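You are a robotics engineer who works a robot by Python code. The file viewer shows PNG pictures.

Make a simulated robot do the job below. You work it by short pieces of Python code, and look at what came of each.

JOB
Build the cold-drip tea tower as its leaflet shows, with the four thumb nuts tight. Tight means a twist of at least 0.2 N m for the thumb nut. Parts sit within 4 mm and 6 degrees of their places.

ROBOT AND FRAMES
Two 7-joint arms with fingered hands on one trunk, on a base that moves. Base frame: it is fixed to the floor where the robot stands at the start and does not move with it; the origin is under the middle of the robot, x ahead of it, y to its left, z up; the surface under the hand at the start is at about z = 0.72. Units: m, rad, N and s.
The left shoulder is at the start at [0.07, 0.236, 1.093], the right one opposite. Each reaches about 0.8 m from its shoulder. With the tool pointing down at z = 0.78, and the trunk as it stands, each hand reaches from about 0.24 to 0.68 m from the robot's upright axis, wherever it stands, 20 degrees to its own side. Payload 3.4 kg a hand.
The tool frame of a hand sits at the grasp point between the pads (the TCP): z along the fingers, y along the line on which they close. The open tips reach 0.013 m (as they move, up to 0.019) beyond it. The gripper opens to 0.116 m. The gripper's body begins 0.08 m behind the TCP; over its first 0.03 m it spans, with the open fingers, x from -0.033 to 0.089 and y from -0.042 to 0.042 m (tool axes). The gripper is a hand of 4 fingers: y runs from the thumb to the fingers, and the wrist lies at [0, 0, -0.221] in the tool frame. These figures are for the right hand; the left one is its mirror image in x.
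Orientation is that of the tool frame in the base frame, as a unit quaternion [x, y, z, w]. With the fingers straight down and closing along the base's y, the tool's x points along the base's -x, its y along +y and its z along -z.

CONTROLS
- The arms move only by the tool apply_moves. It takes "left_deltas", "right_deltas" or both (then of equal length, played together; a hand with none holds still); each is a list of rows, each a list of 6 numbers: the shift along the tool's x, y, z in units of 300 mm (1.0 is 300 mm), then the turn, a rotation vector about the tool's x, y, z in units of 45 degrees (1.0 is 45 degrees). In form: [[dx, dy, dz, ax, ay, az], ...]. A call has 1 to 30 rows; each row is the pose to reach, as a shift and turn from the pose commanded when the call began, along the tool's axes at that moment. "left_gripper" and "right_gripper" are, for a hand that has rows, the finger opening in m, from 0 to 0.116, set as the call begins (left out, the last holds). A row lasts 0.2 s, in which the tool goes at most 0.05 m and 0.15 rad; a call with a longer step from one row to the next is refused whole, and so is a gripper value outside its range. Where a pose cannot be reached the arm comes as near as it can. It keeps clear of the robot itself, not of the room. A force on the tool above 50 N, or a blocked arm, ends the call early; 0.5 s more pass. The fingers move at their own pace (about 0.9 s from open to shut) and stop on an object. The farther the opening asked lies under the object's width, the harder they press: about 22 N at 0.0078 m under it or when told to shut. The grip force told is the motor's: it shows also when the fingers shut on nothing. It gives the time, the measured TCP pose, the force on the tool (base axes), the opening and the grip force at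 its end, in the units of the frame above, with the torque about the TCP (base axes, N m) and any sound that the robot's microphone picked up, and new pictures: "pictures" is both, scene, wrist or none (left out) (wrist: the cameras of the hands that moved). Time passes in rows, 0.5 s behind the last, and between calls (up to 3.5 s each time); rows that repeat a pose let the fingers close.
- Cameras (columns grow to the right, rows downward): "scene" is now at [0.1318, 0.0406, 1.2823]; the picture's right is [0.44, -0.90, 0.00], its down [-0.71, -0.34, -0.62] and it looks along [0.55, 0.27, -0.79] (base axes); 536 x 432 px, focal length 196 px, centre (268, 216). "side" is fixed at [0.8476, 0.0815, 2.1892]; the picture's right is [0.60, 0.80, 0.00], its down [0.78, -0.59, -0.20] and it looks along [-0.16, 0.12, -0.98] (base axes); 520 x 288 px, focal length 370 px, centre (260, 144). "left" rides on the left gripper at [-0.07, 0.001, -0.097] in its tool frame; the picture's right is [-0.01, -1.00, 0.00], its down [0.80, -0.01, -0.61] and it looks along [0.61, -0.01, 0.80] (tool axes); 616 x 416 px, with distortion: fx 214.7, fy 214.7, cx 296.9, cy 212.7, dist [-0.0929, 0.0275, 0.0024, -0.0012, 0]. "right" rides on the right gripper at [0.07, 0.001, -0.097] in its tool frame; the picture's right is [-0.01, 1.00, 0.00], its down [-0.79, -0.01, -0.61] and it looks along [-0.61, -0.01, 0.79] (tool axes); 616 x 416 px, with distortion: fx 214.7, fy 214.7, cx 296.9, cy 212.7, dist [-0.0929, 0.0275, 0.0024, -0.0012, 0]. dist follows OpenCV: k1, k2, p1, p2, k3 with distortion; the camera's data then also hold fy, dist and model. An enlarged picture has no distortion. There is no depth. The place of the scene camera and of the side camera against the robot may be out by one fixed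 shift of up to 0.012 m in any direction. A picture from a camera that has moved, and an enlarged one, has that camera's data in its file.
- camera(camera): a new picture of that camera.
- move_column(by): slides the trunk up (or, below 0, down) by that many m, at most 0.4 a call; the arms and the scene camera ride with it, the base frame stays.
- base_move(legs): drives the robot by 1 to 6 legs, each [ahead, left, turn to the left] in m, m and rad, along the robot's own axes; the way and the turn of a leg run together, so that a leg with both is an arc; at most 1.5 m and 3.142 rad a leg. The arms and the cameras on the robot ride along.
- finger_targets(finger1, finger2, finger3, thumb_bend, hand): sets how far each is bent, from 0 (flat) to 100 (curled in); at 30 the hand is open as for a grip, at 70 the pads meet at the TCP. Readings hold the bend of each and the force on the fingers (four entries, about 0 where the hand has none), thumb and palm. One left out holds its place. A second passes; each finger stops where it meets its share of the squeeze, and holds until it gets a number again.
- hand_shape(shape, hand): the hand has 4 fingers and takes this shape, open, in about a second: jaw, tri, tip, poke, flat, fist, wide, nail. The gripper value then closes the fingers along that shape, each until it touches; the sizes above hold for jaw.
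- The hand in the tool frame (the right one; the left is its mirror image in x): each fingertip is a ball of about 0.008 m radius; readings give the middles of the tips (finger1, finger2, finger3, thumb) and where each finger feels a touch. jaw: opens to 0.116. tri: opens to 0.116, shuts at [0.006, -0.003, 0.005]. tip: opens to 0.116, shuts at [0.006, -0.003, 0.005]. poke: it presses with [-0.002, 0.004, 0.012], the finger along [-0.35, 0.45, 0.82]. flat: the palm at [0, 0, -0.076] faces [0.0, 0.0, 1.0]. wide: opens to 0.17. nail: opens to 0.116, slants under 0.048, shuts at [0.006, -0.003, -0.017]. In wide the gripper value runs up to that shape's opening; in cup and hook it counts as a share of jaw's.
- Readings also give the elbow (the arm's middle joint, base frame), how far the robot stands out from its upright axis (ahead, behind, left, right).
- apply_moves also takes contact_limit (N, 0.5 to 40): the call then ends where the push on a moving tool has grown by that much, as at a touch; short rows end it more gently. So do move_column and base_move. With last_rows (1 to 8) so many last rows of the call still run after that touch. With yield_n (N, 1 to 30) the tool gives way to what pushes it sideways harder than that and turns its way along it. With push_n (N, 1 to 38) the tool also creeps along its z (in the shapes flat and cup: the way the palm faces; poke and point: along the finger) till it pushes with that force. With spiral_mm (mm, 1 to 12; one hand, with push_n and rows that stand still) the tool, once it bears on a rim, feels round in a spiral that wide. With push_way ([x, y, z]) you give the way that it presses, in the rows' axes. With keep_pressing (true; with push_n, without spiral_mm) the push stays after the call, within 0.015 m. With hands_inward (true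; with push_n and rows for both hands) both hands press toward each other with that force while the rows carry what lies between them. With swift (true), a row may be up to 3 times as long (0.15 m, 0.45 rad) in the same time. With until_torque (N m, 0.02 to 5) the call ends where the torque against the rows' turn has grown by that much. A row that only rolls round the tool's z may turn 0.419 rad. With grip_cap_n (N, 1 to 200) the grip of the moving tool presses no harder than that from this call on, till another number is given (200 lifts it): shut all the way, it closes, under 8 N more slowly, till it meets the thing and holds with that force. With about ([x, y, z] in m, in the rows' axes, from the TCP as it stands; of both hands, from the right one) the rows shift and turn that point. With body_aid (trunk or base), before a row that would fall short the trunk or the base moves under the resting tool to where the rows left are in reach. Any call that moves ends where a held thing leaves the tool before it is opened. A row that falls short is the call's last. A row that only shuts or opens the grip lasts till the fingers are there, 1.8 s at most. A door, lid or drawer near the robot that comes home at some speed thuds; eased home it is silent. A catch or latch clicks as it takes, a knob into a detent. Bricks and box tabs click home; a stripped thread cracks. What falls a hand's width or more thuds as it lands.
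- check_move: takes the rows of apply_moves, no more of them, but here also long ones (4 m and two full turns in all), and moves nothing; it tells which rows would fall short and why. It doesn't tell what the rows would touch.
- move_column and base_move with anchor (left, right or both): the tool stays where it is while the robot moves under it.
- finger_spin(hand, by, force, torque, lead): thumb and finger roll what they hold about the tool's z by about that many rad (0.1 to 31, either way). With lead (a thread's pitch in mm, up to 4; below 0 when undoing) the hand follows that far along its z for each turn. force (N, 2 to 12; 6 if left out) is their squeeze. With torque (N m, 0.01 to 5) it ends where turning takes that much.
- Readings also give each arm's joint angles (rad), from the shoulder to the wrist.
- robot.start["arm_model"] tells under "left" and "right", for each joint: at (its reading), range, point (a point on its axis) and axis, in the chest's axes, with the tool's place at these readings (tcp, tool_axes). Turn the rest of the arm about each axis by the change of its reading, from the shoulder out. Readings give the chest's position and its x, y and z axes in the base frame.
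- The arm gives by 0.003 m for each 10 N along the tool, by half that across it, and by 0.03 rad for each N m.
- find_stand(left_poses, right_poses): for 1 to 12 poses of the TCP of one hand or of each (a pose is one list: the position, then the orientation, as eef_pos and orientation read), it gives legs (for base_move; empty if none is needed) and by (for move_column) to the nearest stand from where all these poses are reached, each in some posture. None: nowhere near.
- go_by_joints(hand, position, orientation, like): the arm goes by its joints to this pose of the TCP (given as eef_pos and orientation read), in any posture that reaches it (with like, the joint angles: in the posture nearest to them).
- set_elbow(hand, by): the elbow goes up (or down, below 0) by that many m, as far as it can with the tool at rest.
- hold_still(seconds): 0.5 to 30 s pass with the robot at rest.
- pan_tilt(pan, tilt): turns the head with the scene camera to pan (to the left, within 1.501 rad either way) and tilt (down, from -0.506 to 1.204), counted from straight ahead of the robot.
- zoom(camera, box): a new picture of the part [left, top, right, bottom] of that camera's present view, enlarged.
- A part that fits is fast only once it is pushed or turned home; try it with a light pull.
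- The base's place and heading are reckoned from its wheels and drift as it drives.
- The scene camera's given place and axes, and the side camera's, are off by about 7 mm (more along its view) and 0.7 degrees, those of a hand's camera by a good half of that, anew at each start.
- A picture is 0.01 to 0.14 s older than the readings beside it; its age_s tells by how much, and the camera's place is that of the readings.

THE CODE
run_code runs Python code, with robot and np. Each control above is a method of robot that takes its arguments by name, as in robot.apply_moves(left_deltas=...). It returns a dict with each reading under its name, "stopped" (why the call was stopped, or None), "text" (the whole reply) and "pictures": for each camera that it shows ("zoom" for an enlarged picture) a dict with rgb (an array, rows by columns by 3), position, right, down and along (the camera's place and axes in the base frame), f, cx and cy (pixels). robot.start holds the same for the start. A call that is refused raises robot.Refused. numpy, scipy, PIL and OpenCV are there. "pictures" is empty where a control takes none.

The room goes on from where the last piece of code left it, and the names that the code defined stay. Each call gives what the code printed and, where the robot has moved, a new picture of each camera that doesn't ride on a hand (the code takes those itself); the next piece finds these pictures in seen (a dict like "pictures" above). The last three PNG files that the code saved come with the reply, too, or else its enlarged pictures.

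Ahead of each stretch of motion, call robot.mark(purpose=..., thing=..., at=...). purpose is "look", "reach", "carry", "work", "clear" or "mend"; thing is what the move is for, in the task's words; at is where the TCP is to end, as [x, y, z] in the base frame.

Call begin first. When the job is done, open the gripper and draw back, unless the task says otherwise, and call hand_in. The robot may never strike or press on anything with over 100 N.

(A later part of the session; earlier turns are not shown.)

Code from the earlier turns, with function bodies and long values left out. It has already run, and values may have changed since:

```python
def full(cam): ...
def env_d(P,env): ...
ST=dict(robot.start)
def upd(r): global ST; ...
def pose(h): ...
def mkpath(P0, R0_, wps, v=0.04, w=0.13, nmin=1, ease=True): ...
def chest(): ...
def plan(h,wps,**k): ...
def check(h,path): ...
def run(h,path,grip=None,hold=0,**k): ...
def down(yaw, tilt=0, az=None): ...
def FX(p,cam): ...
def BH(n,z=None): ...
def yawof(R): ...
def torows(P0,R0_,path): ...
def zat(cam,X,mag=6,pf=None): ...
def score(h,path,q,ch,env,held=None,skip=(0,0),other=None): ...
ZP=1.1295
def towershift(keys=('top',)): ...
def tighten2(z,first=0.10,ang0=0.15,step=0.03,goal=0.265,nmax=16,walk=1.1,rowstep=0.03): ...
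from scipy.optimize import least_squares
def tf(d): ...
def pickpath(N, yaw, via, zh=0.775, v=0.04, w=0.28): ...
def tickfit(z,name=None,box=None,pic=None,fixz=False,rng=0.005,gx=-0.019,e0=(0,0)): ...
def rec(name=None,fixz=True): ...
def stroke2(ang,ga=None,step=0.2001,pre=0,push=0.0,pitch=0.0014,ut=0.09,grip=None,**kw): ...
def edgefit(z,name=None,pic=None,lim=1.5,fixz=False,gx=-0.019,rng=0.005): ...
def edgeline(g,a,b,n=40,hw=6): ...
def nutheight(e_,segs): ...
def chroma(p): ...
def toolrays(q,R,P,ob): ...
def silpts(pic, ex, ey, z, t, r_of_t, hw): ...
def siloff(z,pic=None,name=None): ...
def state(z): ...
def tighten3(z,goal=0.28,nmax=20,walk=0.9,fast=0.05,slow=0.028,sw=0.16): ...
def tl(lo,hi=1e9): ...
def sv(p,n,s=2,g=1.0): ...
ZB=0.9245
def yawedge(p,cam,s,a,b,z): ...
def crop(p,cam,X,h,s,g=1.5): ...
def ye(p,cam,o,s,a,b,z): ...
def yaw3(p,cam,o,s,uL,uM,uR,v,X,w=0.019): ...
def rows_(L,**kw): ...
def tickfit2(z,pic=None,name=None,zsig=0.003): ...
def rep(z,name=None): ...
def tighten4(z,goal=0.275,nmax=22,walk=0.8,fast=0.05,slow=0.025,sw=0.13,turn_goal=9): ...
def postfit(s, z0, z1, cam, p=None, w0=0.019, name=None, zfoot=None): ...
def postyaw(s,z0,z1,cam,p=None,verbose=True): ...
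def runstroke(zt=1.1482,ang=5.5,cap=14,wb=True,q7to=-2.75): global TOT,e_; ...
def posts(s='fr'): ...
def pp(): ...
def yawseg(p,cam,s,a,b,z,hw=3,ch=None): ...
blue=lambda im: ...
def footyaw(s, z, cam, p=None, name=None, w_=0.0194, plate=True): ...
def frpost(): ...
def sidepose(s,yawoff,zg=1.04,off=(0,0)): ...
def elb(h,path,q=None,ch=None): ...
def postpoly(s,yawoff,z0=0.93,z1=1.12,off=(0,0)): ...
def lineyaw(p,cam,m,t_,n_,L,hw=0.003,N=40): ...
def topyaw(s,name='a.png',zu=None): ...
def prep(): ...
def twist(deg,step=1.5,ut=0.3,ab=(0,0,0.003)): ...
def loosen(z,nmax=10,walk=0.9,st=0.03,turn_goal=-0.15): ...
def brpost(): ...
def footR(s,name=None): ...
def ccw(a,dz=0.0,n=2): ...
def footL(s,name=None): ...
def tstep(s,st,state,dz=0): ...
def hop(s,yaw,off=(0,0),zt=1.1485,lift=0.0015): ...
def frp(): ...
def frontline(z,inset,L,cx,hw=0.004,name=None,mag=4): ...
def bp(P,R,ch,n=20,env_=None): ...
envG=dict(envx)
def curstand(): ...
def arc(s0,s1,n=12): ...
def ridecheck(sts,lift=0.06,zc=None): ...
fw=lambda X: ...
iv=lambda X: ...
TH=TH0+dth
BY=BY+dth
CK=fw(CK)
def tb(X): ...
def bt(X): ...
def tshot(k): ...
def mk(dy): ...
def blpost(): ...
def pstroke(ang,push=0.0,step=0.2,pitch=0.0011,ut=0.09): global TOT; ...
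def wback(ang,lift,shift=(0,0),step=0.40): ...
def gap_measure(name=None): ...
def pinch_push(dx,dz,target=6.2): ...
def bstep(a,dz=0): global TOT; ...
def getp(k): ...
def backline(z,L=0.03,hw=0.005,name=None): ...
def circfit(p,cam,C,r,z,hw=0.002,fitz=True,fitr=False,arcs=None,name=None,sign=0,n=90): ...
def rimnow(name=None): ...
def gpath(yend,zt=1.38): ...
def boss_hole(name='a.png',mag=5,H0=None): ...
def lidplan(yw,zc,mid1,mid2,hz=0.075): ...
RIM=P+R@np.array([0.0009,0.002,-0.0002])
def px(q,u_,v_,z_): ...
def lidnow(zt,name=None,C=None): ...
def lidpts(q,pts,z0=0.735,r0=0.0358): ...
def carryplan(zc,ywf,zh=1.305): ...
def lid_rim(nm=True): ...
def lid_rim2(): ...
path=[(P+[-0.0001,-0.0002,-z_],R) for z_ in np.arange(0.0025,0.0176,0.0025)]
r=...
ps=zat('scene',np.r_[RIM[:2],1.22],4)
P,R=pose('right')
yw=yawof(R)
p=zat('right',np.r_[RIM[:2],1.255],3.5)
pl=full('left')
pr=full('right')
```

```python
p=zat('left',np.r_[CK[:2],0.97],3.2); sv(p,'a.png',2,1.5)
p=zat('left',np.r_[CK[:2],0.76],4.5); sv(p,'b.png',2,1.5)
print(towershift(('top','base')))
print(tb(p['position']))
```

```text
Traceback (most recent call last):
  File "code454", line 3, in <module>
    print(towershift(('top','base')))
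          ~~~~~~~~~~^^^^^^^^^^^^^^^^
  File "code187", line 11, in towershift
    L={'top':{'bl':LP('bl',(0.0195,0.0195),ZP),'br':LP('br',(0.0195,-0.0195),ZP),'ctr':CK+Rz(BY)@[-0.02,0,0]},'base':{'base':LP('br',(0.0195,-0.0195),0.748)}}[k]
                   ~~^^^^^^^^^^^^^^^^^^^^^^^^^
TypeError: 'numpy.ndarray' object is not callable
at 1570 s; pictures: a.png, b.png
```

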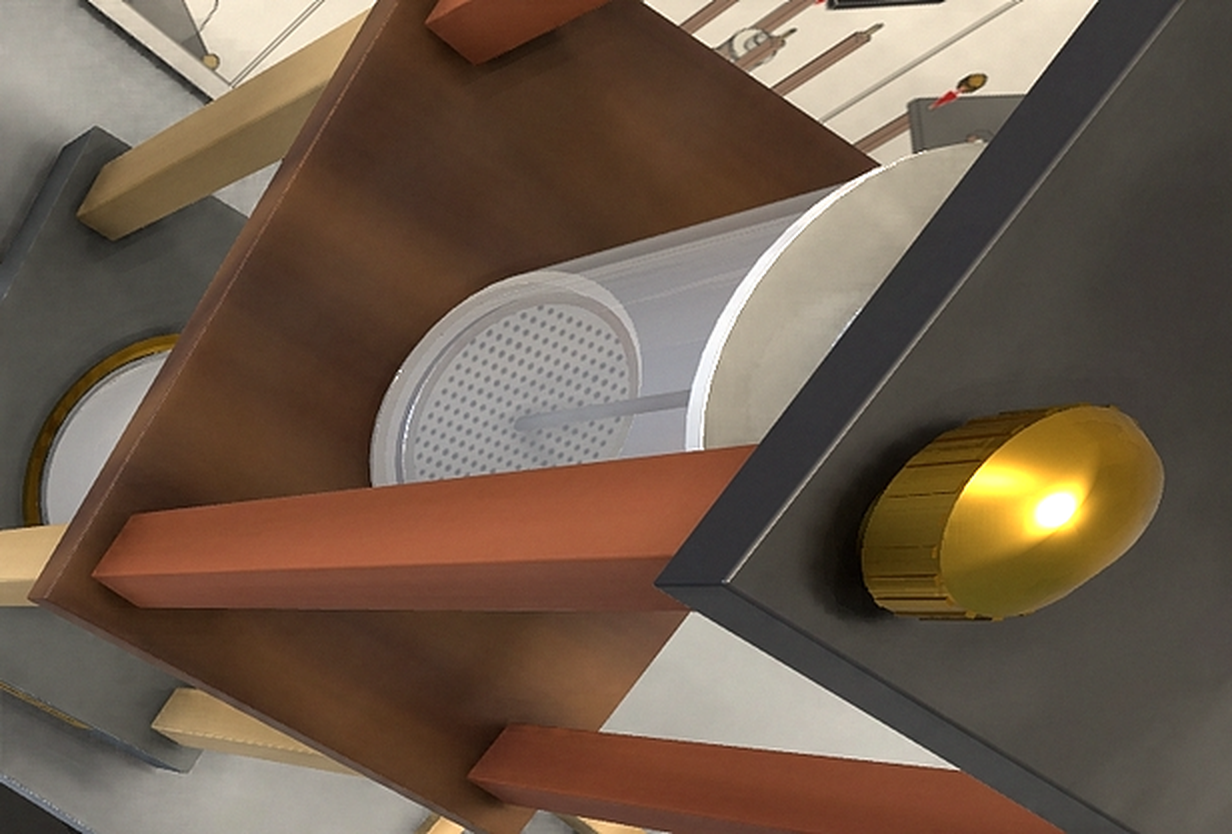

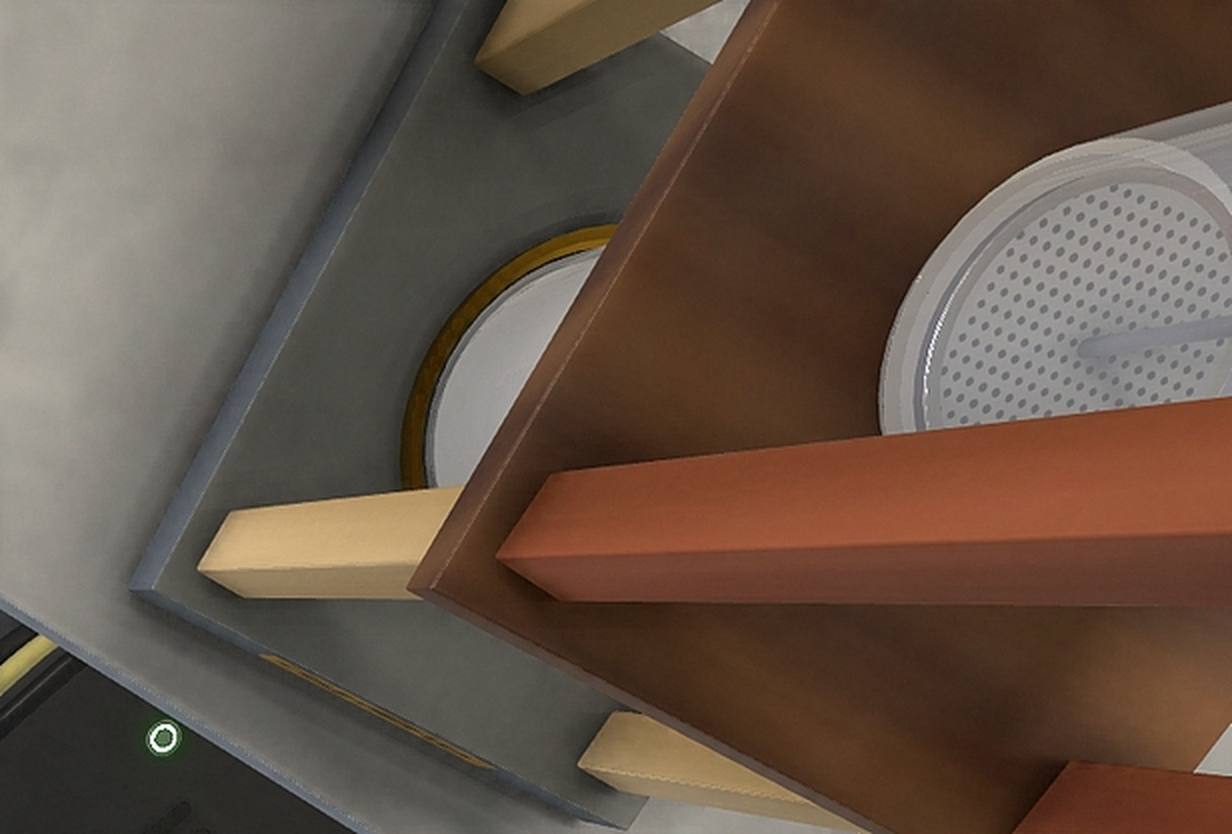

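```python
LP=lambda s,o,z: BH(s,z)+Rz(BY)@np.array([o[0],o[1],0.])
envG['lidT']=([0.456,0.16,1.265],[0.037,0.037,0.015],None); env=envG
P,R=pose('right'); q0=np.array(ST['right_joint angles']); ch0=chest()
for end in ([0.74,0.06,1.20],[0.76,0.02,1.18],[0.74,0.0,1.22]):
    wps=[(bt([0.58,0.14,1.322]),down(3.05,0.10,TH+0.2)),(bt(end),down(3.1))]
    pa=mkpath(P,R,wps,v=0.04,w=0.12); print(end,score('right',pa,q0,ch0,env),check('right',pa))
```

```text
[0.74, 0.06, 1.2] ({'arm': 0.138, 'hand': 0.069, 'mar': -0.072, 'self': 0.094, 'err': 0.0}, array([ 1.7511,  1.9969, -1.4748,  2.2046, -1.4752,  1.8244,  0.3502])) right hand would fall short: row 5, 6, 7, 8, 9, 10 (row 5: joint 1, 6 at its end (1 is at the shoulder); short by 0.02 m and 0.017 rad; another posture of the arm reaches the last pose; with body_aid the robot looks for a place from which the rows are in reach)
[0.76, 0.02, 1.18] ({'arm': 0.11, 'hand': 0.069, 'mar': -0.075, 'self': 0.094, 'err': 0.0}, array([ 1.7574,  2.144 , -1.5272,  2.1981, -1.5348,  1.7924,  0.1897])) right hand would fall short: row 5, 6, 7, 8, 9, 10, 11 (row 5: joint 1, 6 at its end (1 is at the shoulder); short by 0.024 m and 0.017 rad; another posture of the arm reaches the last pose; with body_aid the robot looks for a place from which the rows are in reach)
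[0.74, 0.0, 1.22] ({'arm': 0.103, 'hand': 0.069, 'mar': -0.078, 'self': 0.094, 'err': 0.0}, array([ 1.8401,  2.1895, -1.4171,  2.2599, -1.4507,  1.9577,  0.2156])) right hand would fall short: row 5, 6, 7, 8, 9, 10, 11 (row 5: joint 1, 6 at its end (1 is at the shoulder); short by 0.014 m and 0.0 rad; another posture of the arm reaches the last pose; with body_aid the robot looks for a place from which the rows are in reach)
at 1570 s; pictures: scene, side
```

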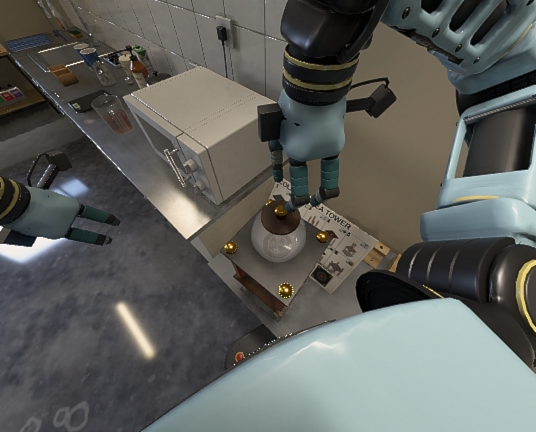

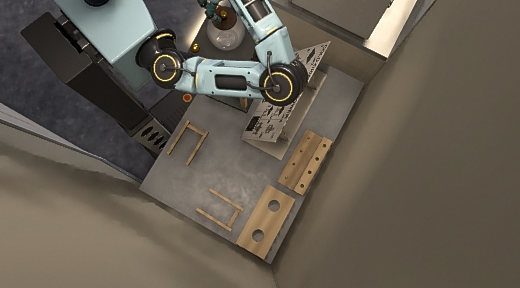

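```python
for end,mid in (([0.74,0.22,1.21],[0.60,0.20,1.315]),([0.75,0.17,1.19],[0.60,0.19,1.31])):
    wps=[(bt(mid),down(3.15,0.16,TH+0.5)),(bt(end),down(3.45,0.05,TH+0.35))]
    pa=mkpath(P,R,wps,v=0.04,w=0.12); print(end,len(pa),score('right',pa,q0,ch0,env),check('right',pa))
    print(np.array([env_d(tb((p_+R_@np.array([[0.019,0.05,0.005],[-0.019,0.05,0.005],[0.019,-0.05,0.005],[-0.019,-0.05,0.005]]).T.T[:,:,None].squeeze(-1).T).T if False else (p_+np.array([[0.019,0.05,0.005],[-0.019,0.05,0.005],[0.019,-0.05,0.005],[-0.019,-0.05,0.005]])@R_.T)),env).min()-0.008 for p_,R_ in pa]).round(3))
```

```text
[0.74, 0.22, 1.21] 10 ({'arm': 0.138, 'hand': 0.065, 'mar': -0.011, 'self': 0.099, 'err': 0.0}, array([ 1.6521,  1.4127, -1.4279,  1.8395, -1.5476,  1.7704,  0.2091])) every row is in reach
[0.033 0.029 0.033 0.06  0.084 0.11  0.137 0.152 0.163 0.17 ]
[0.75, 0.17, 1.19] 10 ({'arm': 0.138, 'hand': 0.064, 'mar': -0.003, 'self': 0.1, 'err': 0.0}, array([ 1.6363,  1.6083, -1.4596,  1.9764, -1.5511,  1.7192,  0.1498])) every row is in reach
[0.033 0.028 0.034 0.062 0.088 0.117 0.139 0.152 0.165 0.168]
at 1570 s; pictures: scene, side
```

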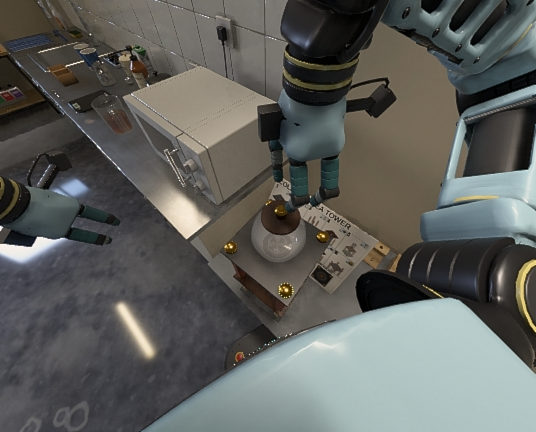

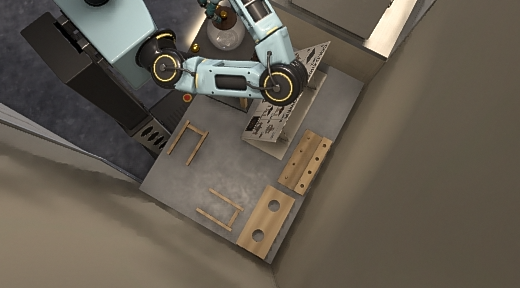

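```python
robot.mark(purpose='clear',thing='tea tower',at=[float(v) for v in pa[-1][0]])
P,R=pose('right'); rows=torows(P,R,pa)
r=upd(robot.apply_moves(right_deltas=rows,left_deltas=[[0,0,0,0,0,0]]*len(rows),right_gripper=0.09,left_gripper=0.09))
print(r['stopped'],tb(ST['right_eef_pos']),ST['right_wrist_force'],ST['right_finger_gap'],ST['left_finger_gap'],ST['left_finger forces'])
pr=full('right'); sv(pr,'a.png',2,1.3)
p=zat('right',np.r_[CK[:2],0.99],3.0); sv(p,'b.png',2,1.4)
ps=zat('scene',np.r_[RIM[:2],1.15],2.5); sv(ps,'c.png',2,1.3)
print(towershift(('top','base')))
```

```text
None [0.7539 0.1693 1.1896] [0.1, 0.1, 0.1] 0.0903 0.0907 [0.0, 0.0, 0.0, 0.0, 0.0, 0.0]
{'base': [-0.0, -0.1]}
at 1572 s; pictures: scene, side, a.png, b.png, c.png
```

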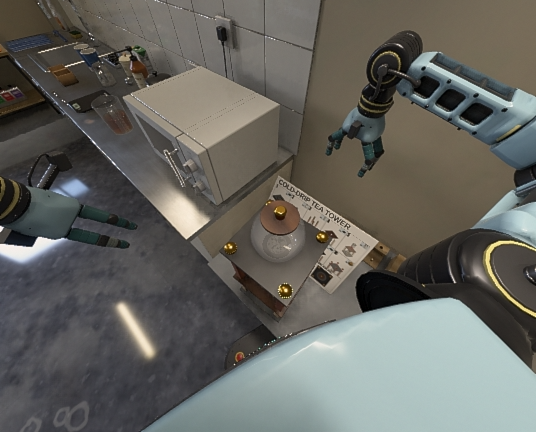

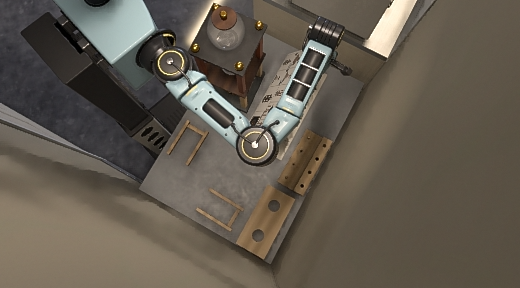

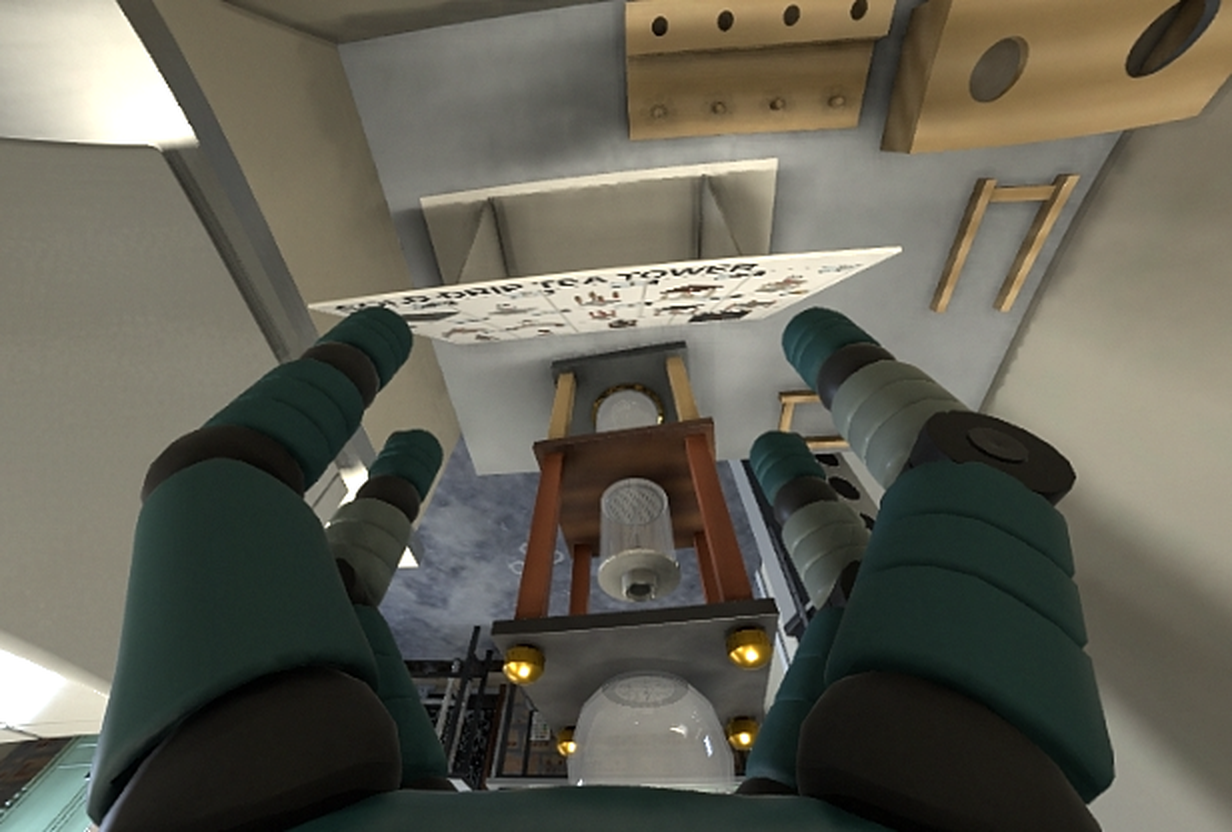

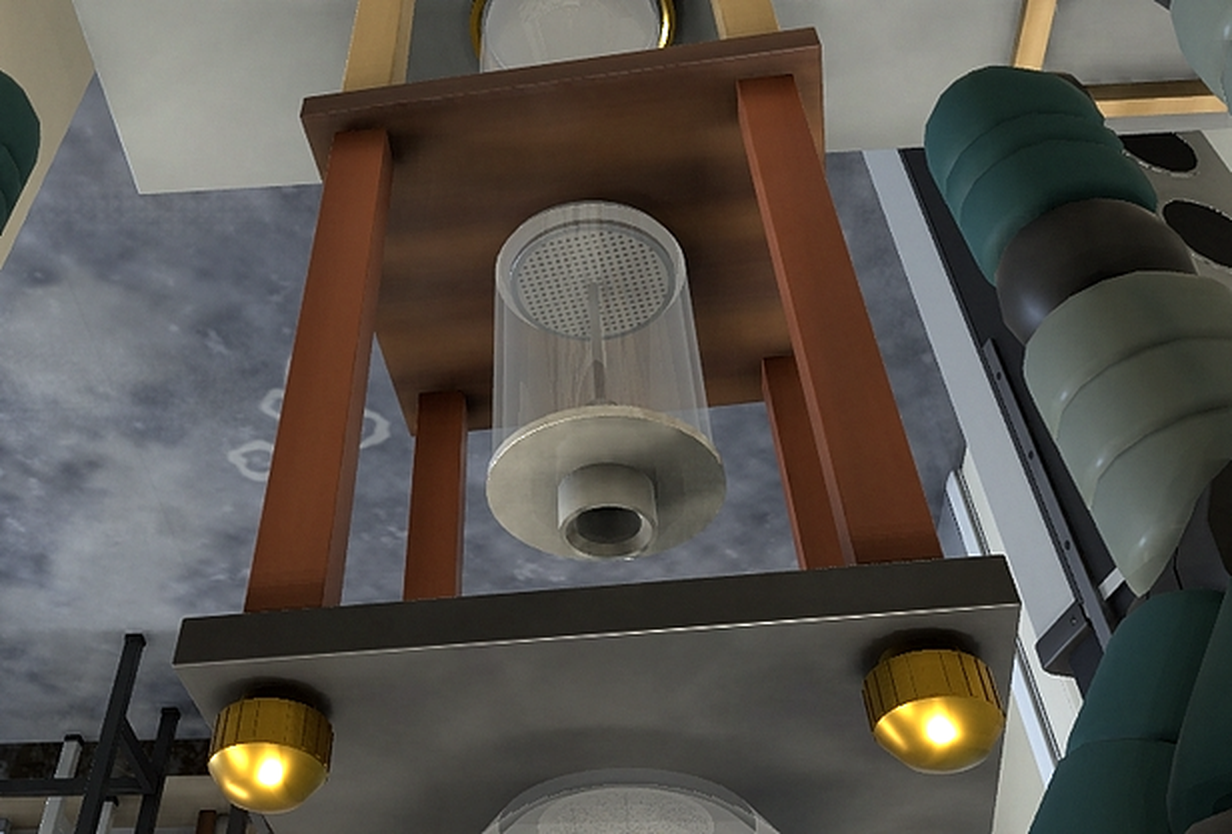

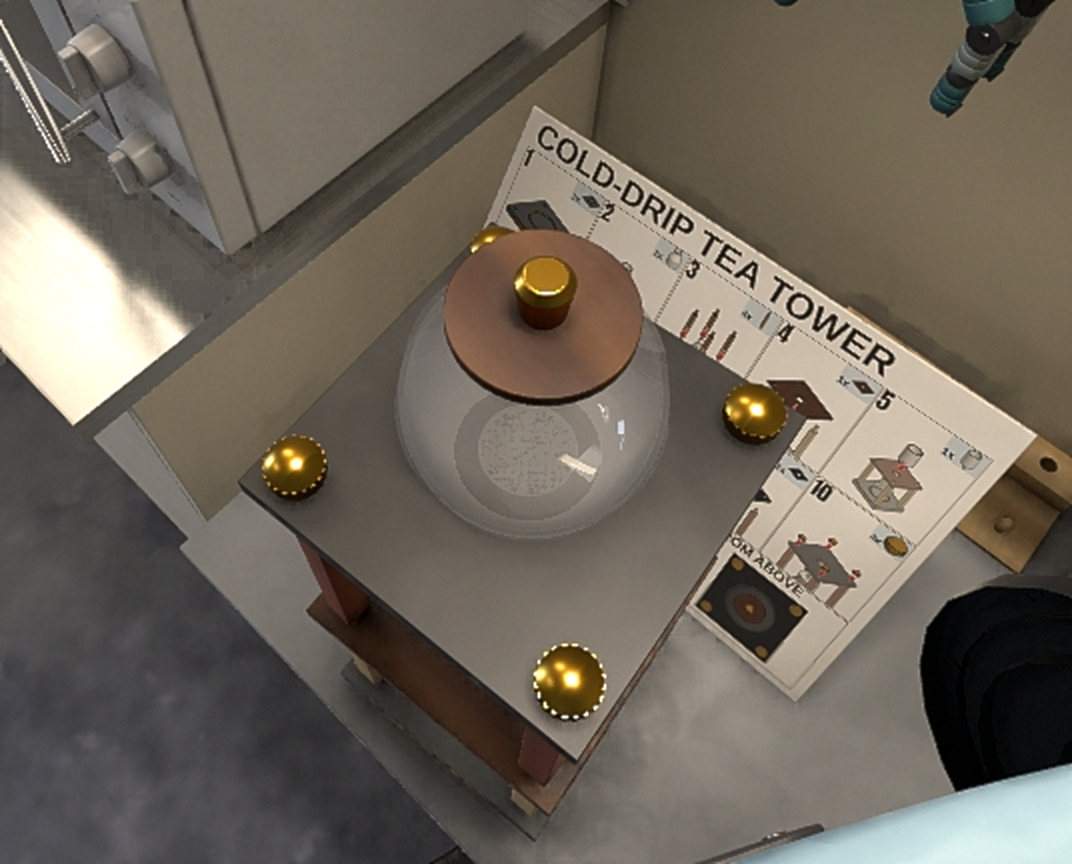

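```python
p=zat('right',np.r_[CK[:2],0.99],3.0); q=FX(p,'right')
zb=0.9245
c=[px(q,303,113,zb),px(q,818,42,zb)]; print('brown plate back corners',np.round(c,4),np.linalg.norm(c[0]-c[1]))
k=[px(q,174,664,1.132),px(q,1018,603,1.132)]; print('black plate back corners',np.round(k,4),np.linalg.norm(k[0]-k[1]))
def ctr(a,b):
    m=(a+b)/2; d=(b-a)/np.linalg.norm(b-a); n=np.array([-d[1],d[0],0]); n*=np.sign(n@(np.r_[CK[:2],m[2]]-m)); return m+n*np.linalg.norm(b-a)/2, np.degrees(np.arctan2(d[1],d[0]))
print(ctr(*c),ctr(*k),CK,ZB,ZP)
p6=zat('right',np.r_[CK[:2],0.98],5.0)
print('chamber foot',circfit(p6,'right',np.r_[CK[:2],zb],0.035,zb,hw=0.004,fitz=False,fitr=True,sign=-1,arcs=[(TH-1.4,TH+1.4)],name='a.png'))
p7=zat('right',np.r_[CK[:2],0.76],6.0); sv(p7,'b.png',2,1.5)
for zl in (1.016,1.02,1.024): print('white lid',circfit(p6,'right',np.r_[CK[:2],zl],0.038,zl,hw=0.004,fitz=False,fitr=True,arcs=[(TH+1.2,TH+2.6),(TH-2.6,TH-1.2)],name='c.png' if zl==1.02 else None))
for s in ('bl','br'): print(s,footyaw(s,zb,'right'),footyaw(s,0.748,'right'))
```

```text
brown plate back corners [[0.3859 0.4635 0.9245]
 [0.4756 0.2991 0.9245]] 0.18722664158216884
black plate back corners [[0.3863 0.4638 1.132 ]
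 [0.4749 0.298  1.132 ]] 0.18800825631098428
(array([0.3486, 0.3365, 0.9245]), np.float64(-61.39546669980599)) (array([0.3477, 0.3366, 1.132 ]), np.float64(-61.89759780806116)) [0.3459 0.3325 1.1295] 0.9245 1.1295
chamber foot (array([0.3452, 0.3349, 0.9245, 0.0371]), 36, 0.145)
white lid (array([0.3462, 0.3336, 1.016 , 0.037 ]), 32, 0.218)
white lid (array([0.3442, 0.3306, 1.02  , 0.0368]), 33, 0.235)
white lid (array([0.3401, 0.331 , 1.024 , 0.0396]), 30, 0.106)
bl [(-3.3, 0.128), (-4.3, 0.028)] [(0.1, 0.018), (-1.4, 0.017)]
br [(-1.4, 0.042), (-1.0, 0.018)] [(-2.0, 0.078), (-0.8, 0.016)]
at 1572 s; pictures: a.png, b.png, c.png
```

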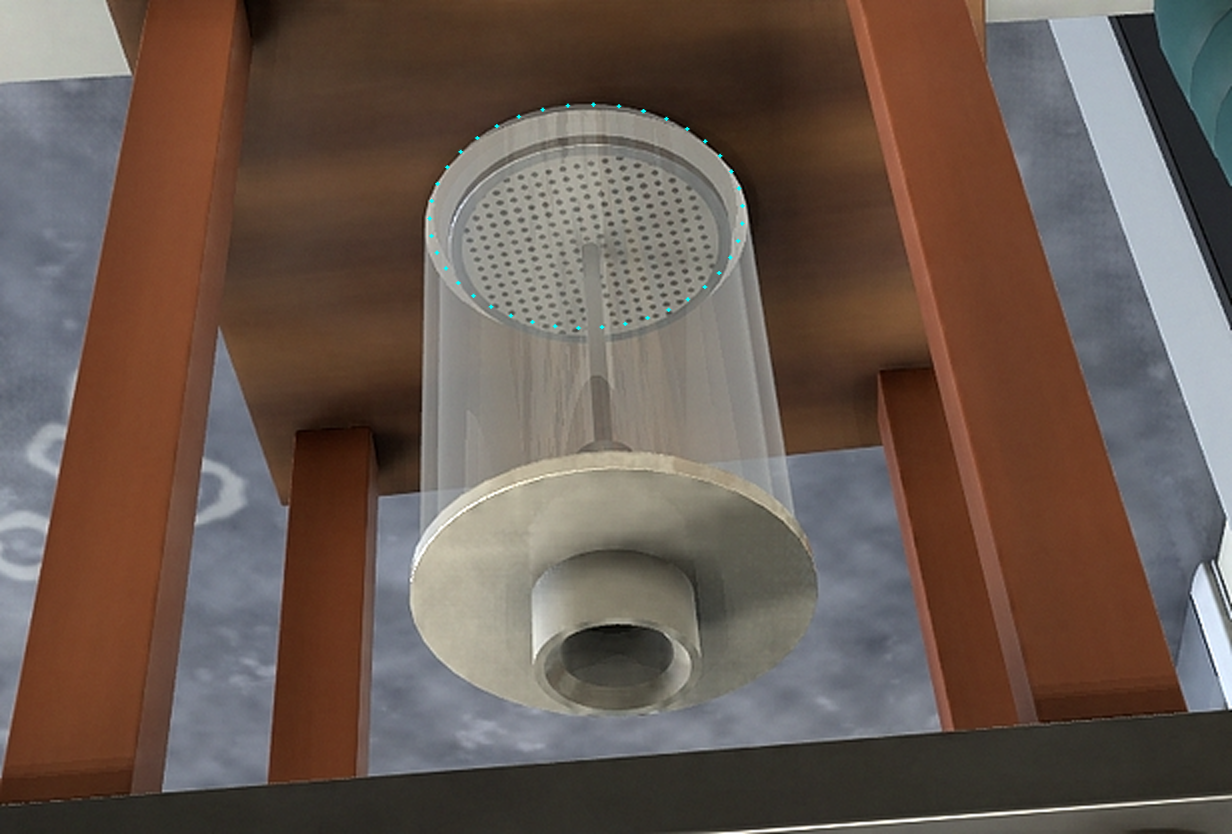

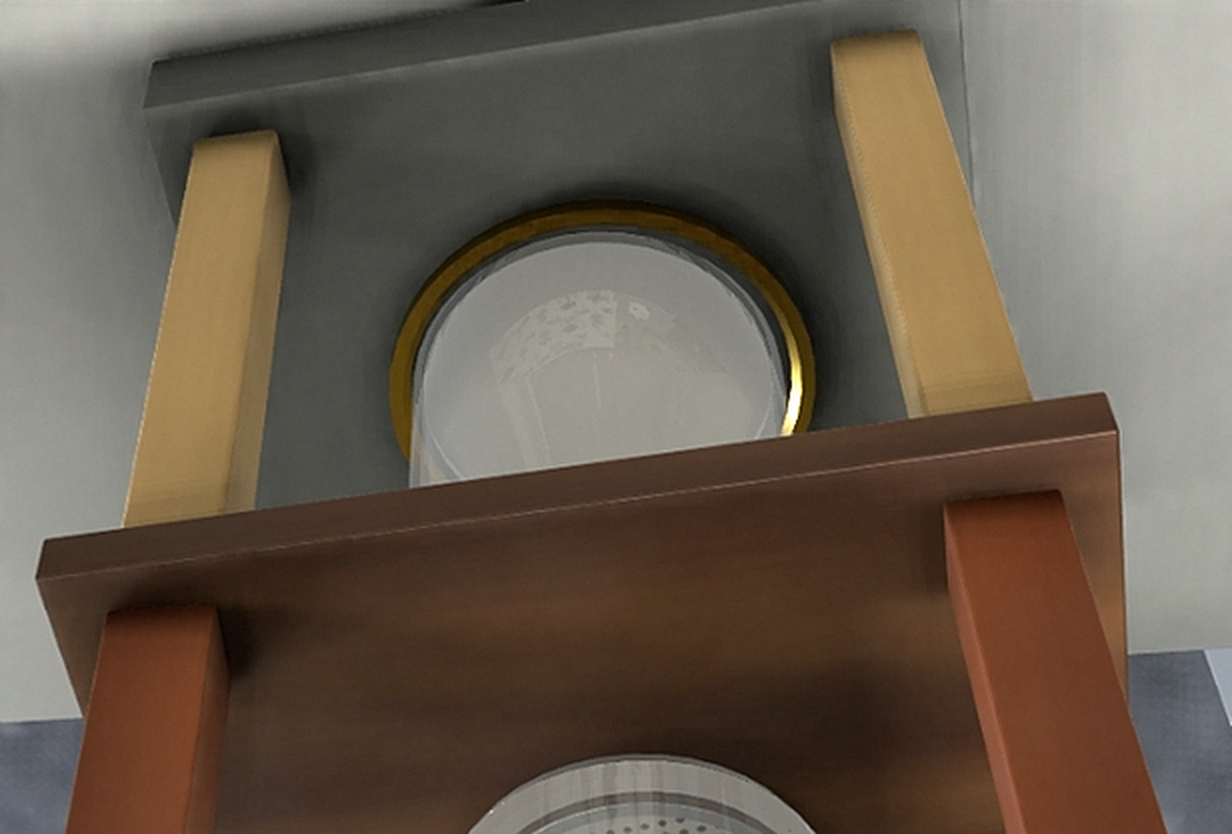

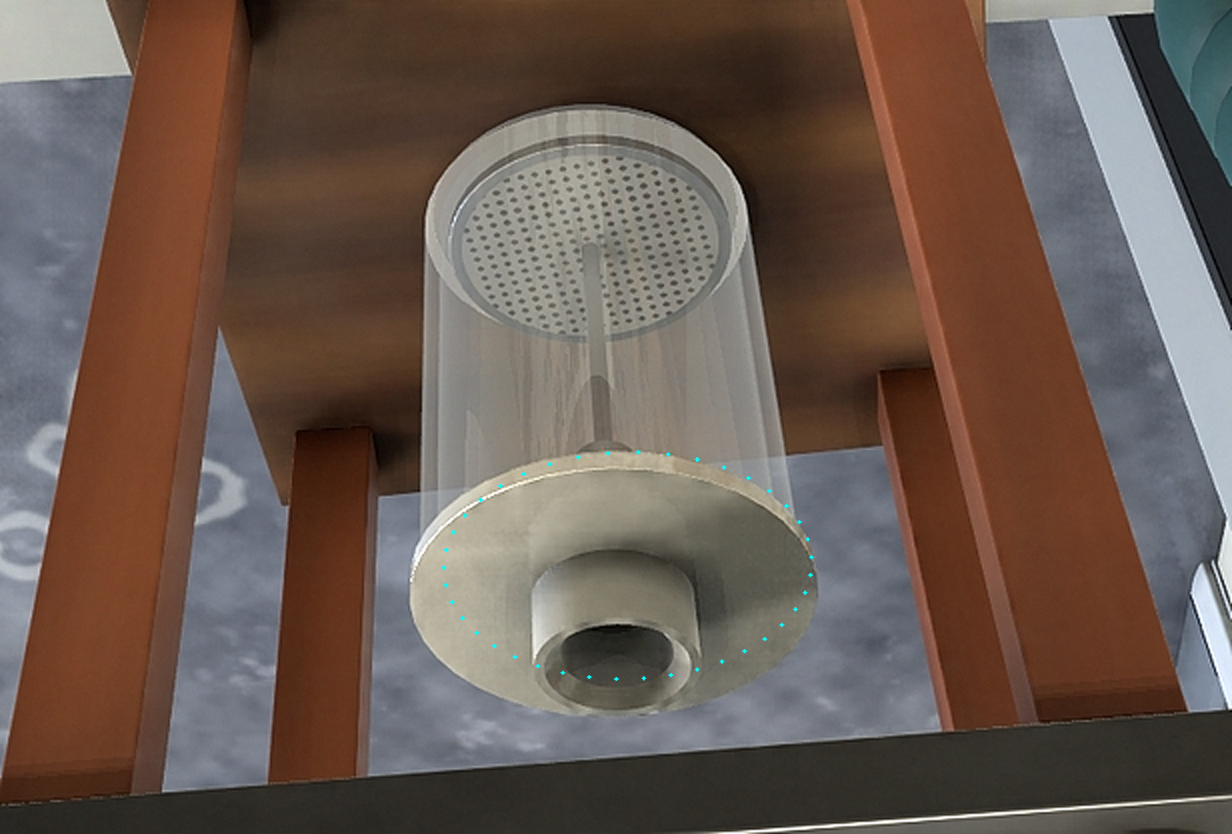

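```python
q6=FX(p6,'right')
def cf(q,pts,z_):
    X=np.array([px(q,a,b,z_) for a,b in pts]); s=least_squares(lambda c:(np.hypot(*(X[:,:2]-c[:2]).T)-c[2])*1e3,np.r_[X[:,:2].mean(0),0.036]); return s.x.round(4),s.fun.round(1)
# post feet (back-face foot corners) in the 3x picture
fb=[(px(q,336,133,zb)+px(q,388,128,zb))/2,(px(q,738,81,zb)+px(q,794,75,zb))/2,(px(q,420,394,zb)+px(q,464,391,zb))/2,(px(q,763,359,zb)+px(q,806,354,zb))/2]
fb=np.array(fb); ax=Rz(BY)[:,0]; C4=fb.mean(0)-ax*0.0097; print('post-feet centre',C4.round(4),[np.linalg.norm(fb[0]-fb[1]).round(4),np.linalg.norm(fb[0]-fb[2]).round(4),np.linalg.norm(fb[1]-fb[3]).round(4)])
print('chamber foot',cf(q6,[(590,104),(500,123),(447,168),(426,220),(680,122),(730,165),(747,212),(440,272),(735,258)],zb))
for zl in (1.024,1.028,1.032): print(zl,'white lid top',cf(q6,[(410,592),(818,590),(620,467),(500,492),(740,492),(450,664),(775,667),(520,703),(700,706)],zl))
for zs in (0.93,0.933): print('strainer',cf(q6,[(449,238),(732,232),(592,144),(590,343),(490,170),(690,168),(500,316),(690,305)],zs))
# same from the left camera
pl6=zat('left',np.r_[CK[:2],0.97],3.2); sv(pl6,'a.png',2,1.5)
```

```text
post-feet centre [0.3457 0.3349 0.9245] [np.float64(0.1489), np.float64(0.1505), np.float64(0.1495)]
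chamber foot (array([0.3444, 0.3345, 0.0382]), array([-0. ,  0.1, -0.6, -0.1,  0.4, -0.1, -0. ,  0.5, -0.2]))
1.024 white lid top (array([0.3401, 0.3319, 0.0407]), array([ 0.4, -0.3,  0.2, -0.1, -0. , -0.6, -0.1, -0. ,  0.6]))
1.028 white lid top (array([0.3453, 0.3342, 0.0401]), array([ 0.4, -0.3,  0.2, -0.1, -0. , -0.5, -0.1, -0. ,  0.6]))
1.032 white lid top (array([0.3506, 0.3365, 0.0394]), array([ 0.4, -0.3,  0.2, -0.1, -0. , -0.5, -0.1, -0. ,  0.6]))
strainer (array([0.3433, 0.3335, 0.0331]), array([ 0.1,  0.5, -0.8,  1. ,  0.6,  0.3, -0.8, -0.9]))
strainer (array([0.3461, 0.3348, 0.0328]), array([ 0.1,  0.4, -0.8,  1. ,  0.6,  0.3, -0.8, -0.9]))
at 1572 s; pictures: a.png
```

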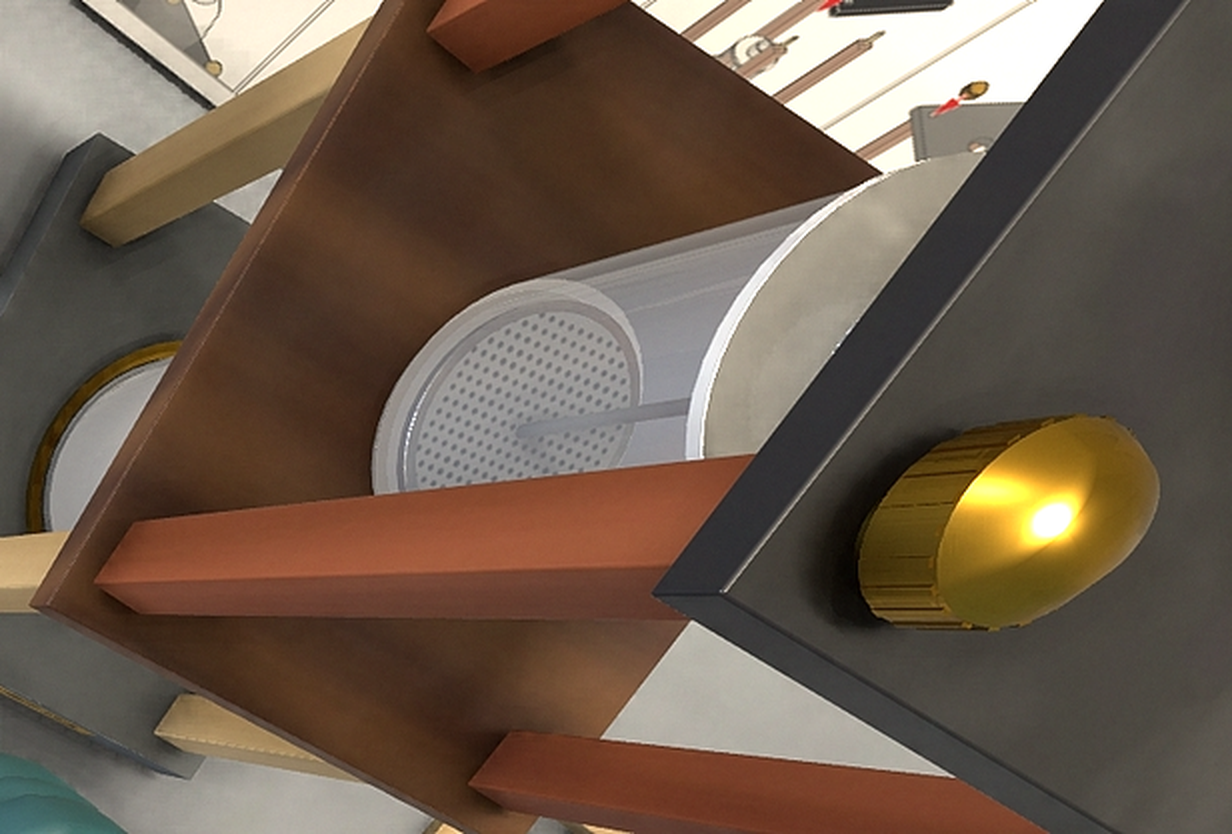

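```python
for s in ('fl','fr','bl'):
    try: print(s,'left cam',footyaw(s,zb,'left'),footyaw(s,0.748,'left'))
    except Exception as e: print(s,e)
for s in ('fl','fr'):
    try: print(s,'scene',footyaw(s,zb,'scene'))
    except Exception as e: print(s,e)
sv(full('side'),'a.png',2.3,1.2)
p=zat('side',np.r_[CK[:2],1.1],3.5); sv(p,'b.png',2,1.4)
```

```text
fl left cam [(-3.7, 0.027), (-3.8, 0.02)] [(-2.3, 0.029), (-2.5, 0.04)]
fr left cam [(-2.7, 0.024), (-2.8, 0.024)] [(-2.3, 0.028), (-2.3, 0.039)]
bl left cam [(-3.8, 0.021), (-3.9, 0.014)] [(-0.4, 0.04), (-0.6, 0.033)]
fl scene [(-4.3, 0.045), (-4.1, 0.037)]
fr scene [(-3.9, 0.031), (-4.0, 0.059)]
at 1572 s; pictures: a.png, b.png
```

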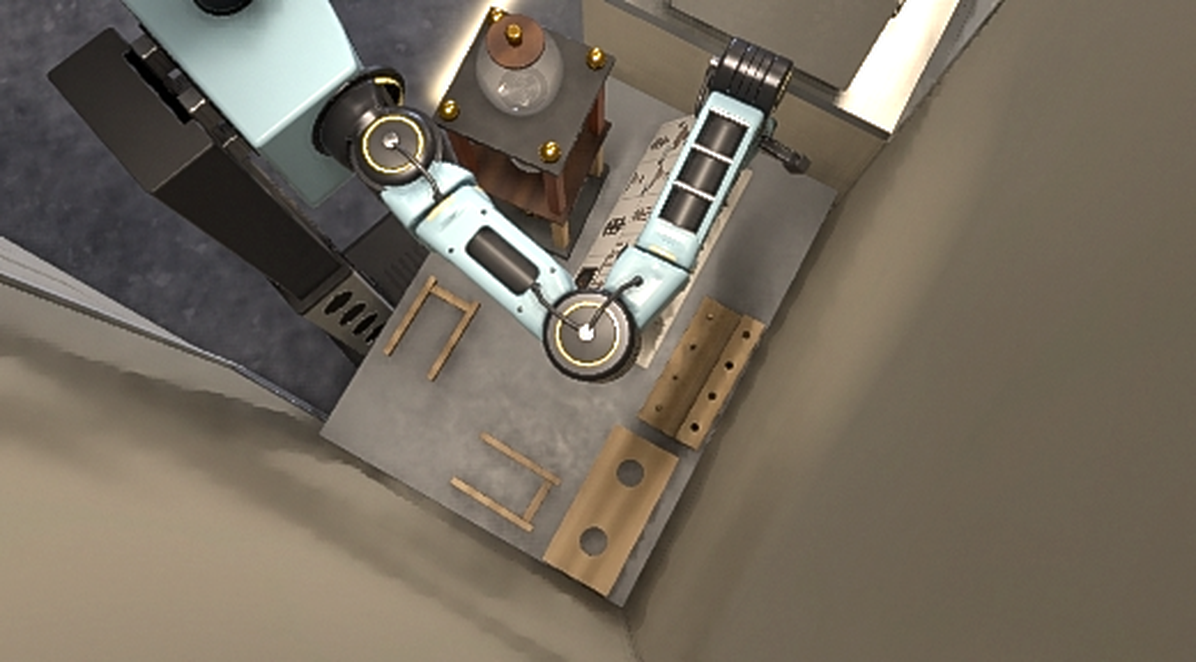

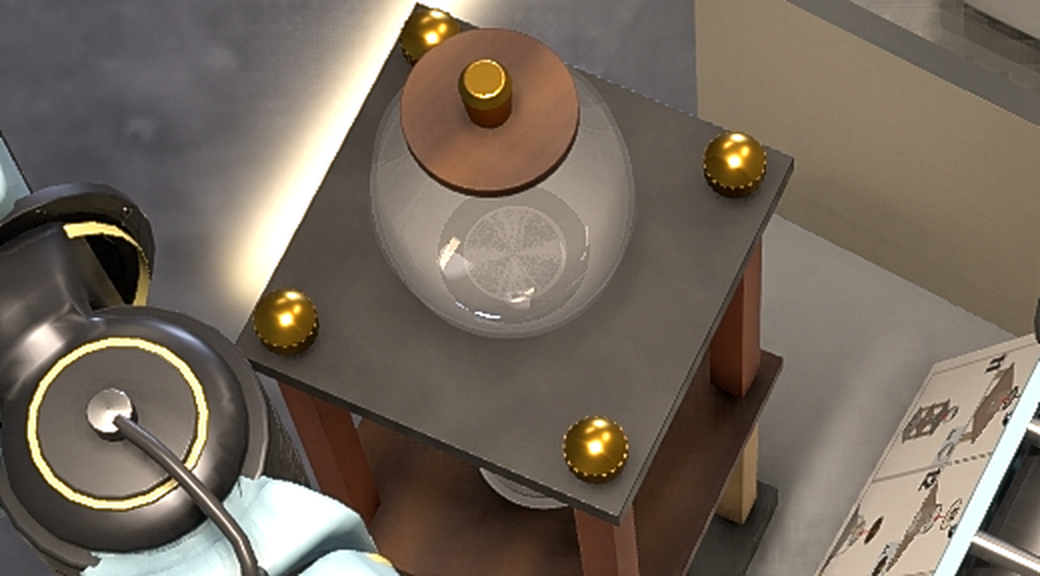

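Request:
hand_in()

```text
Handed in.
```

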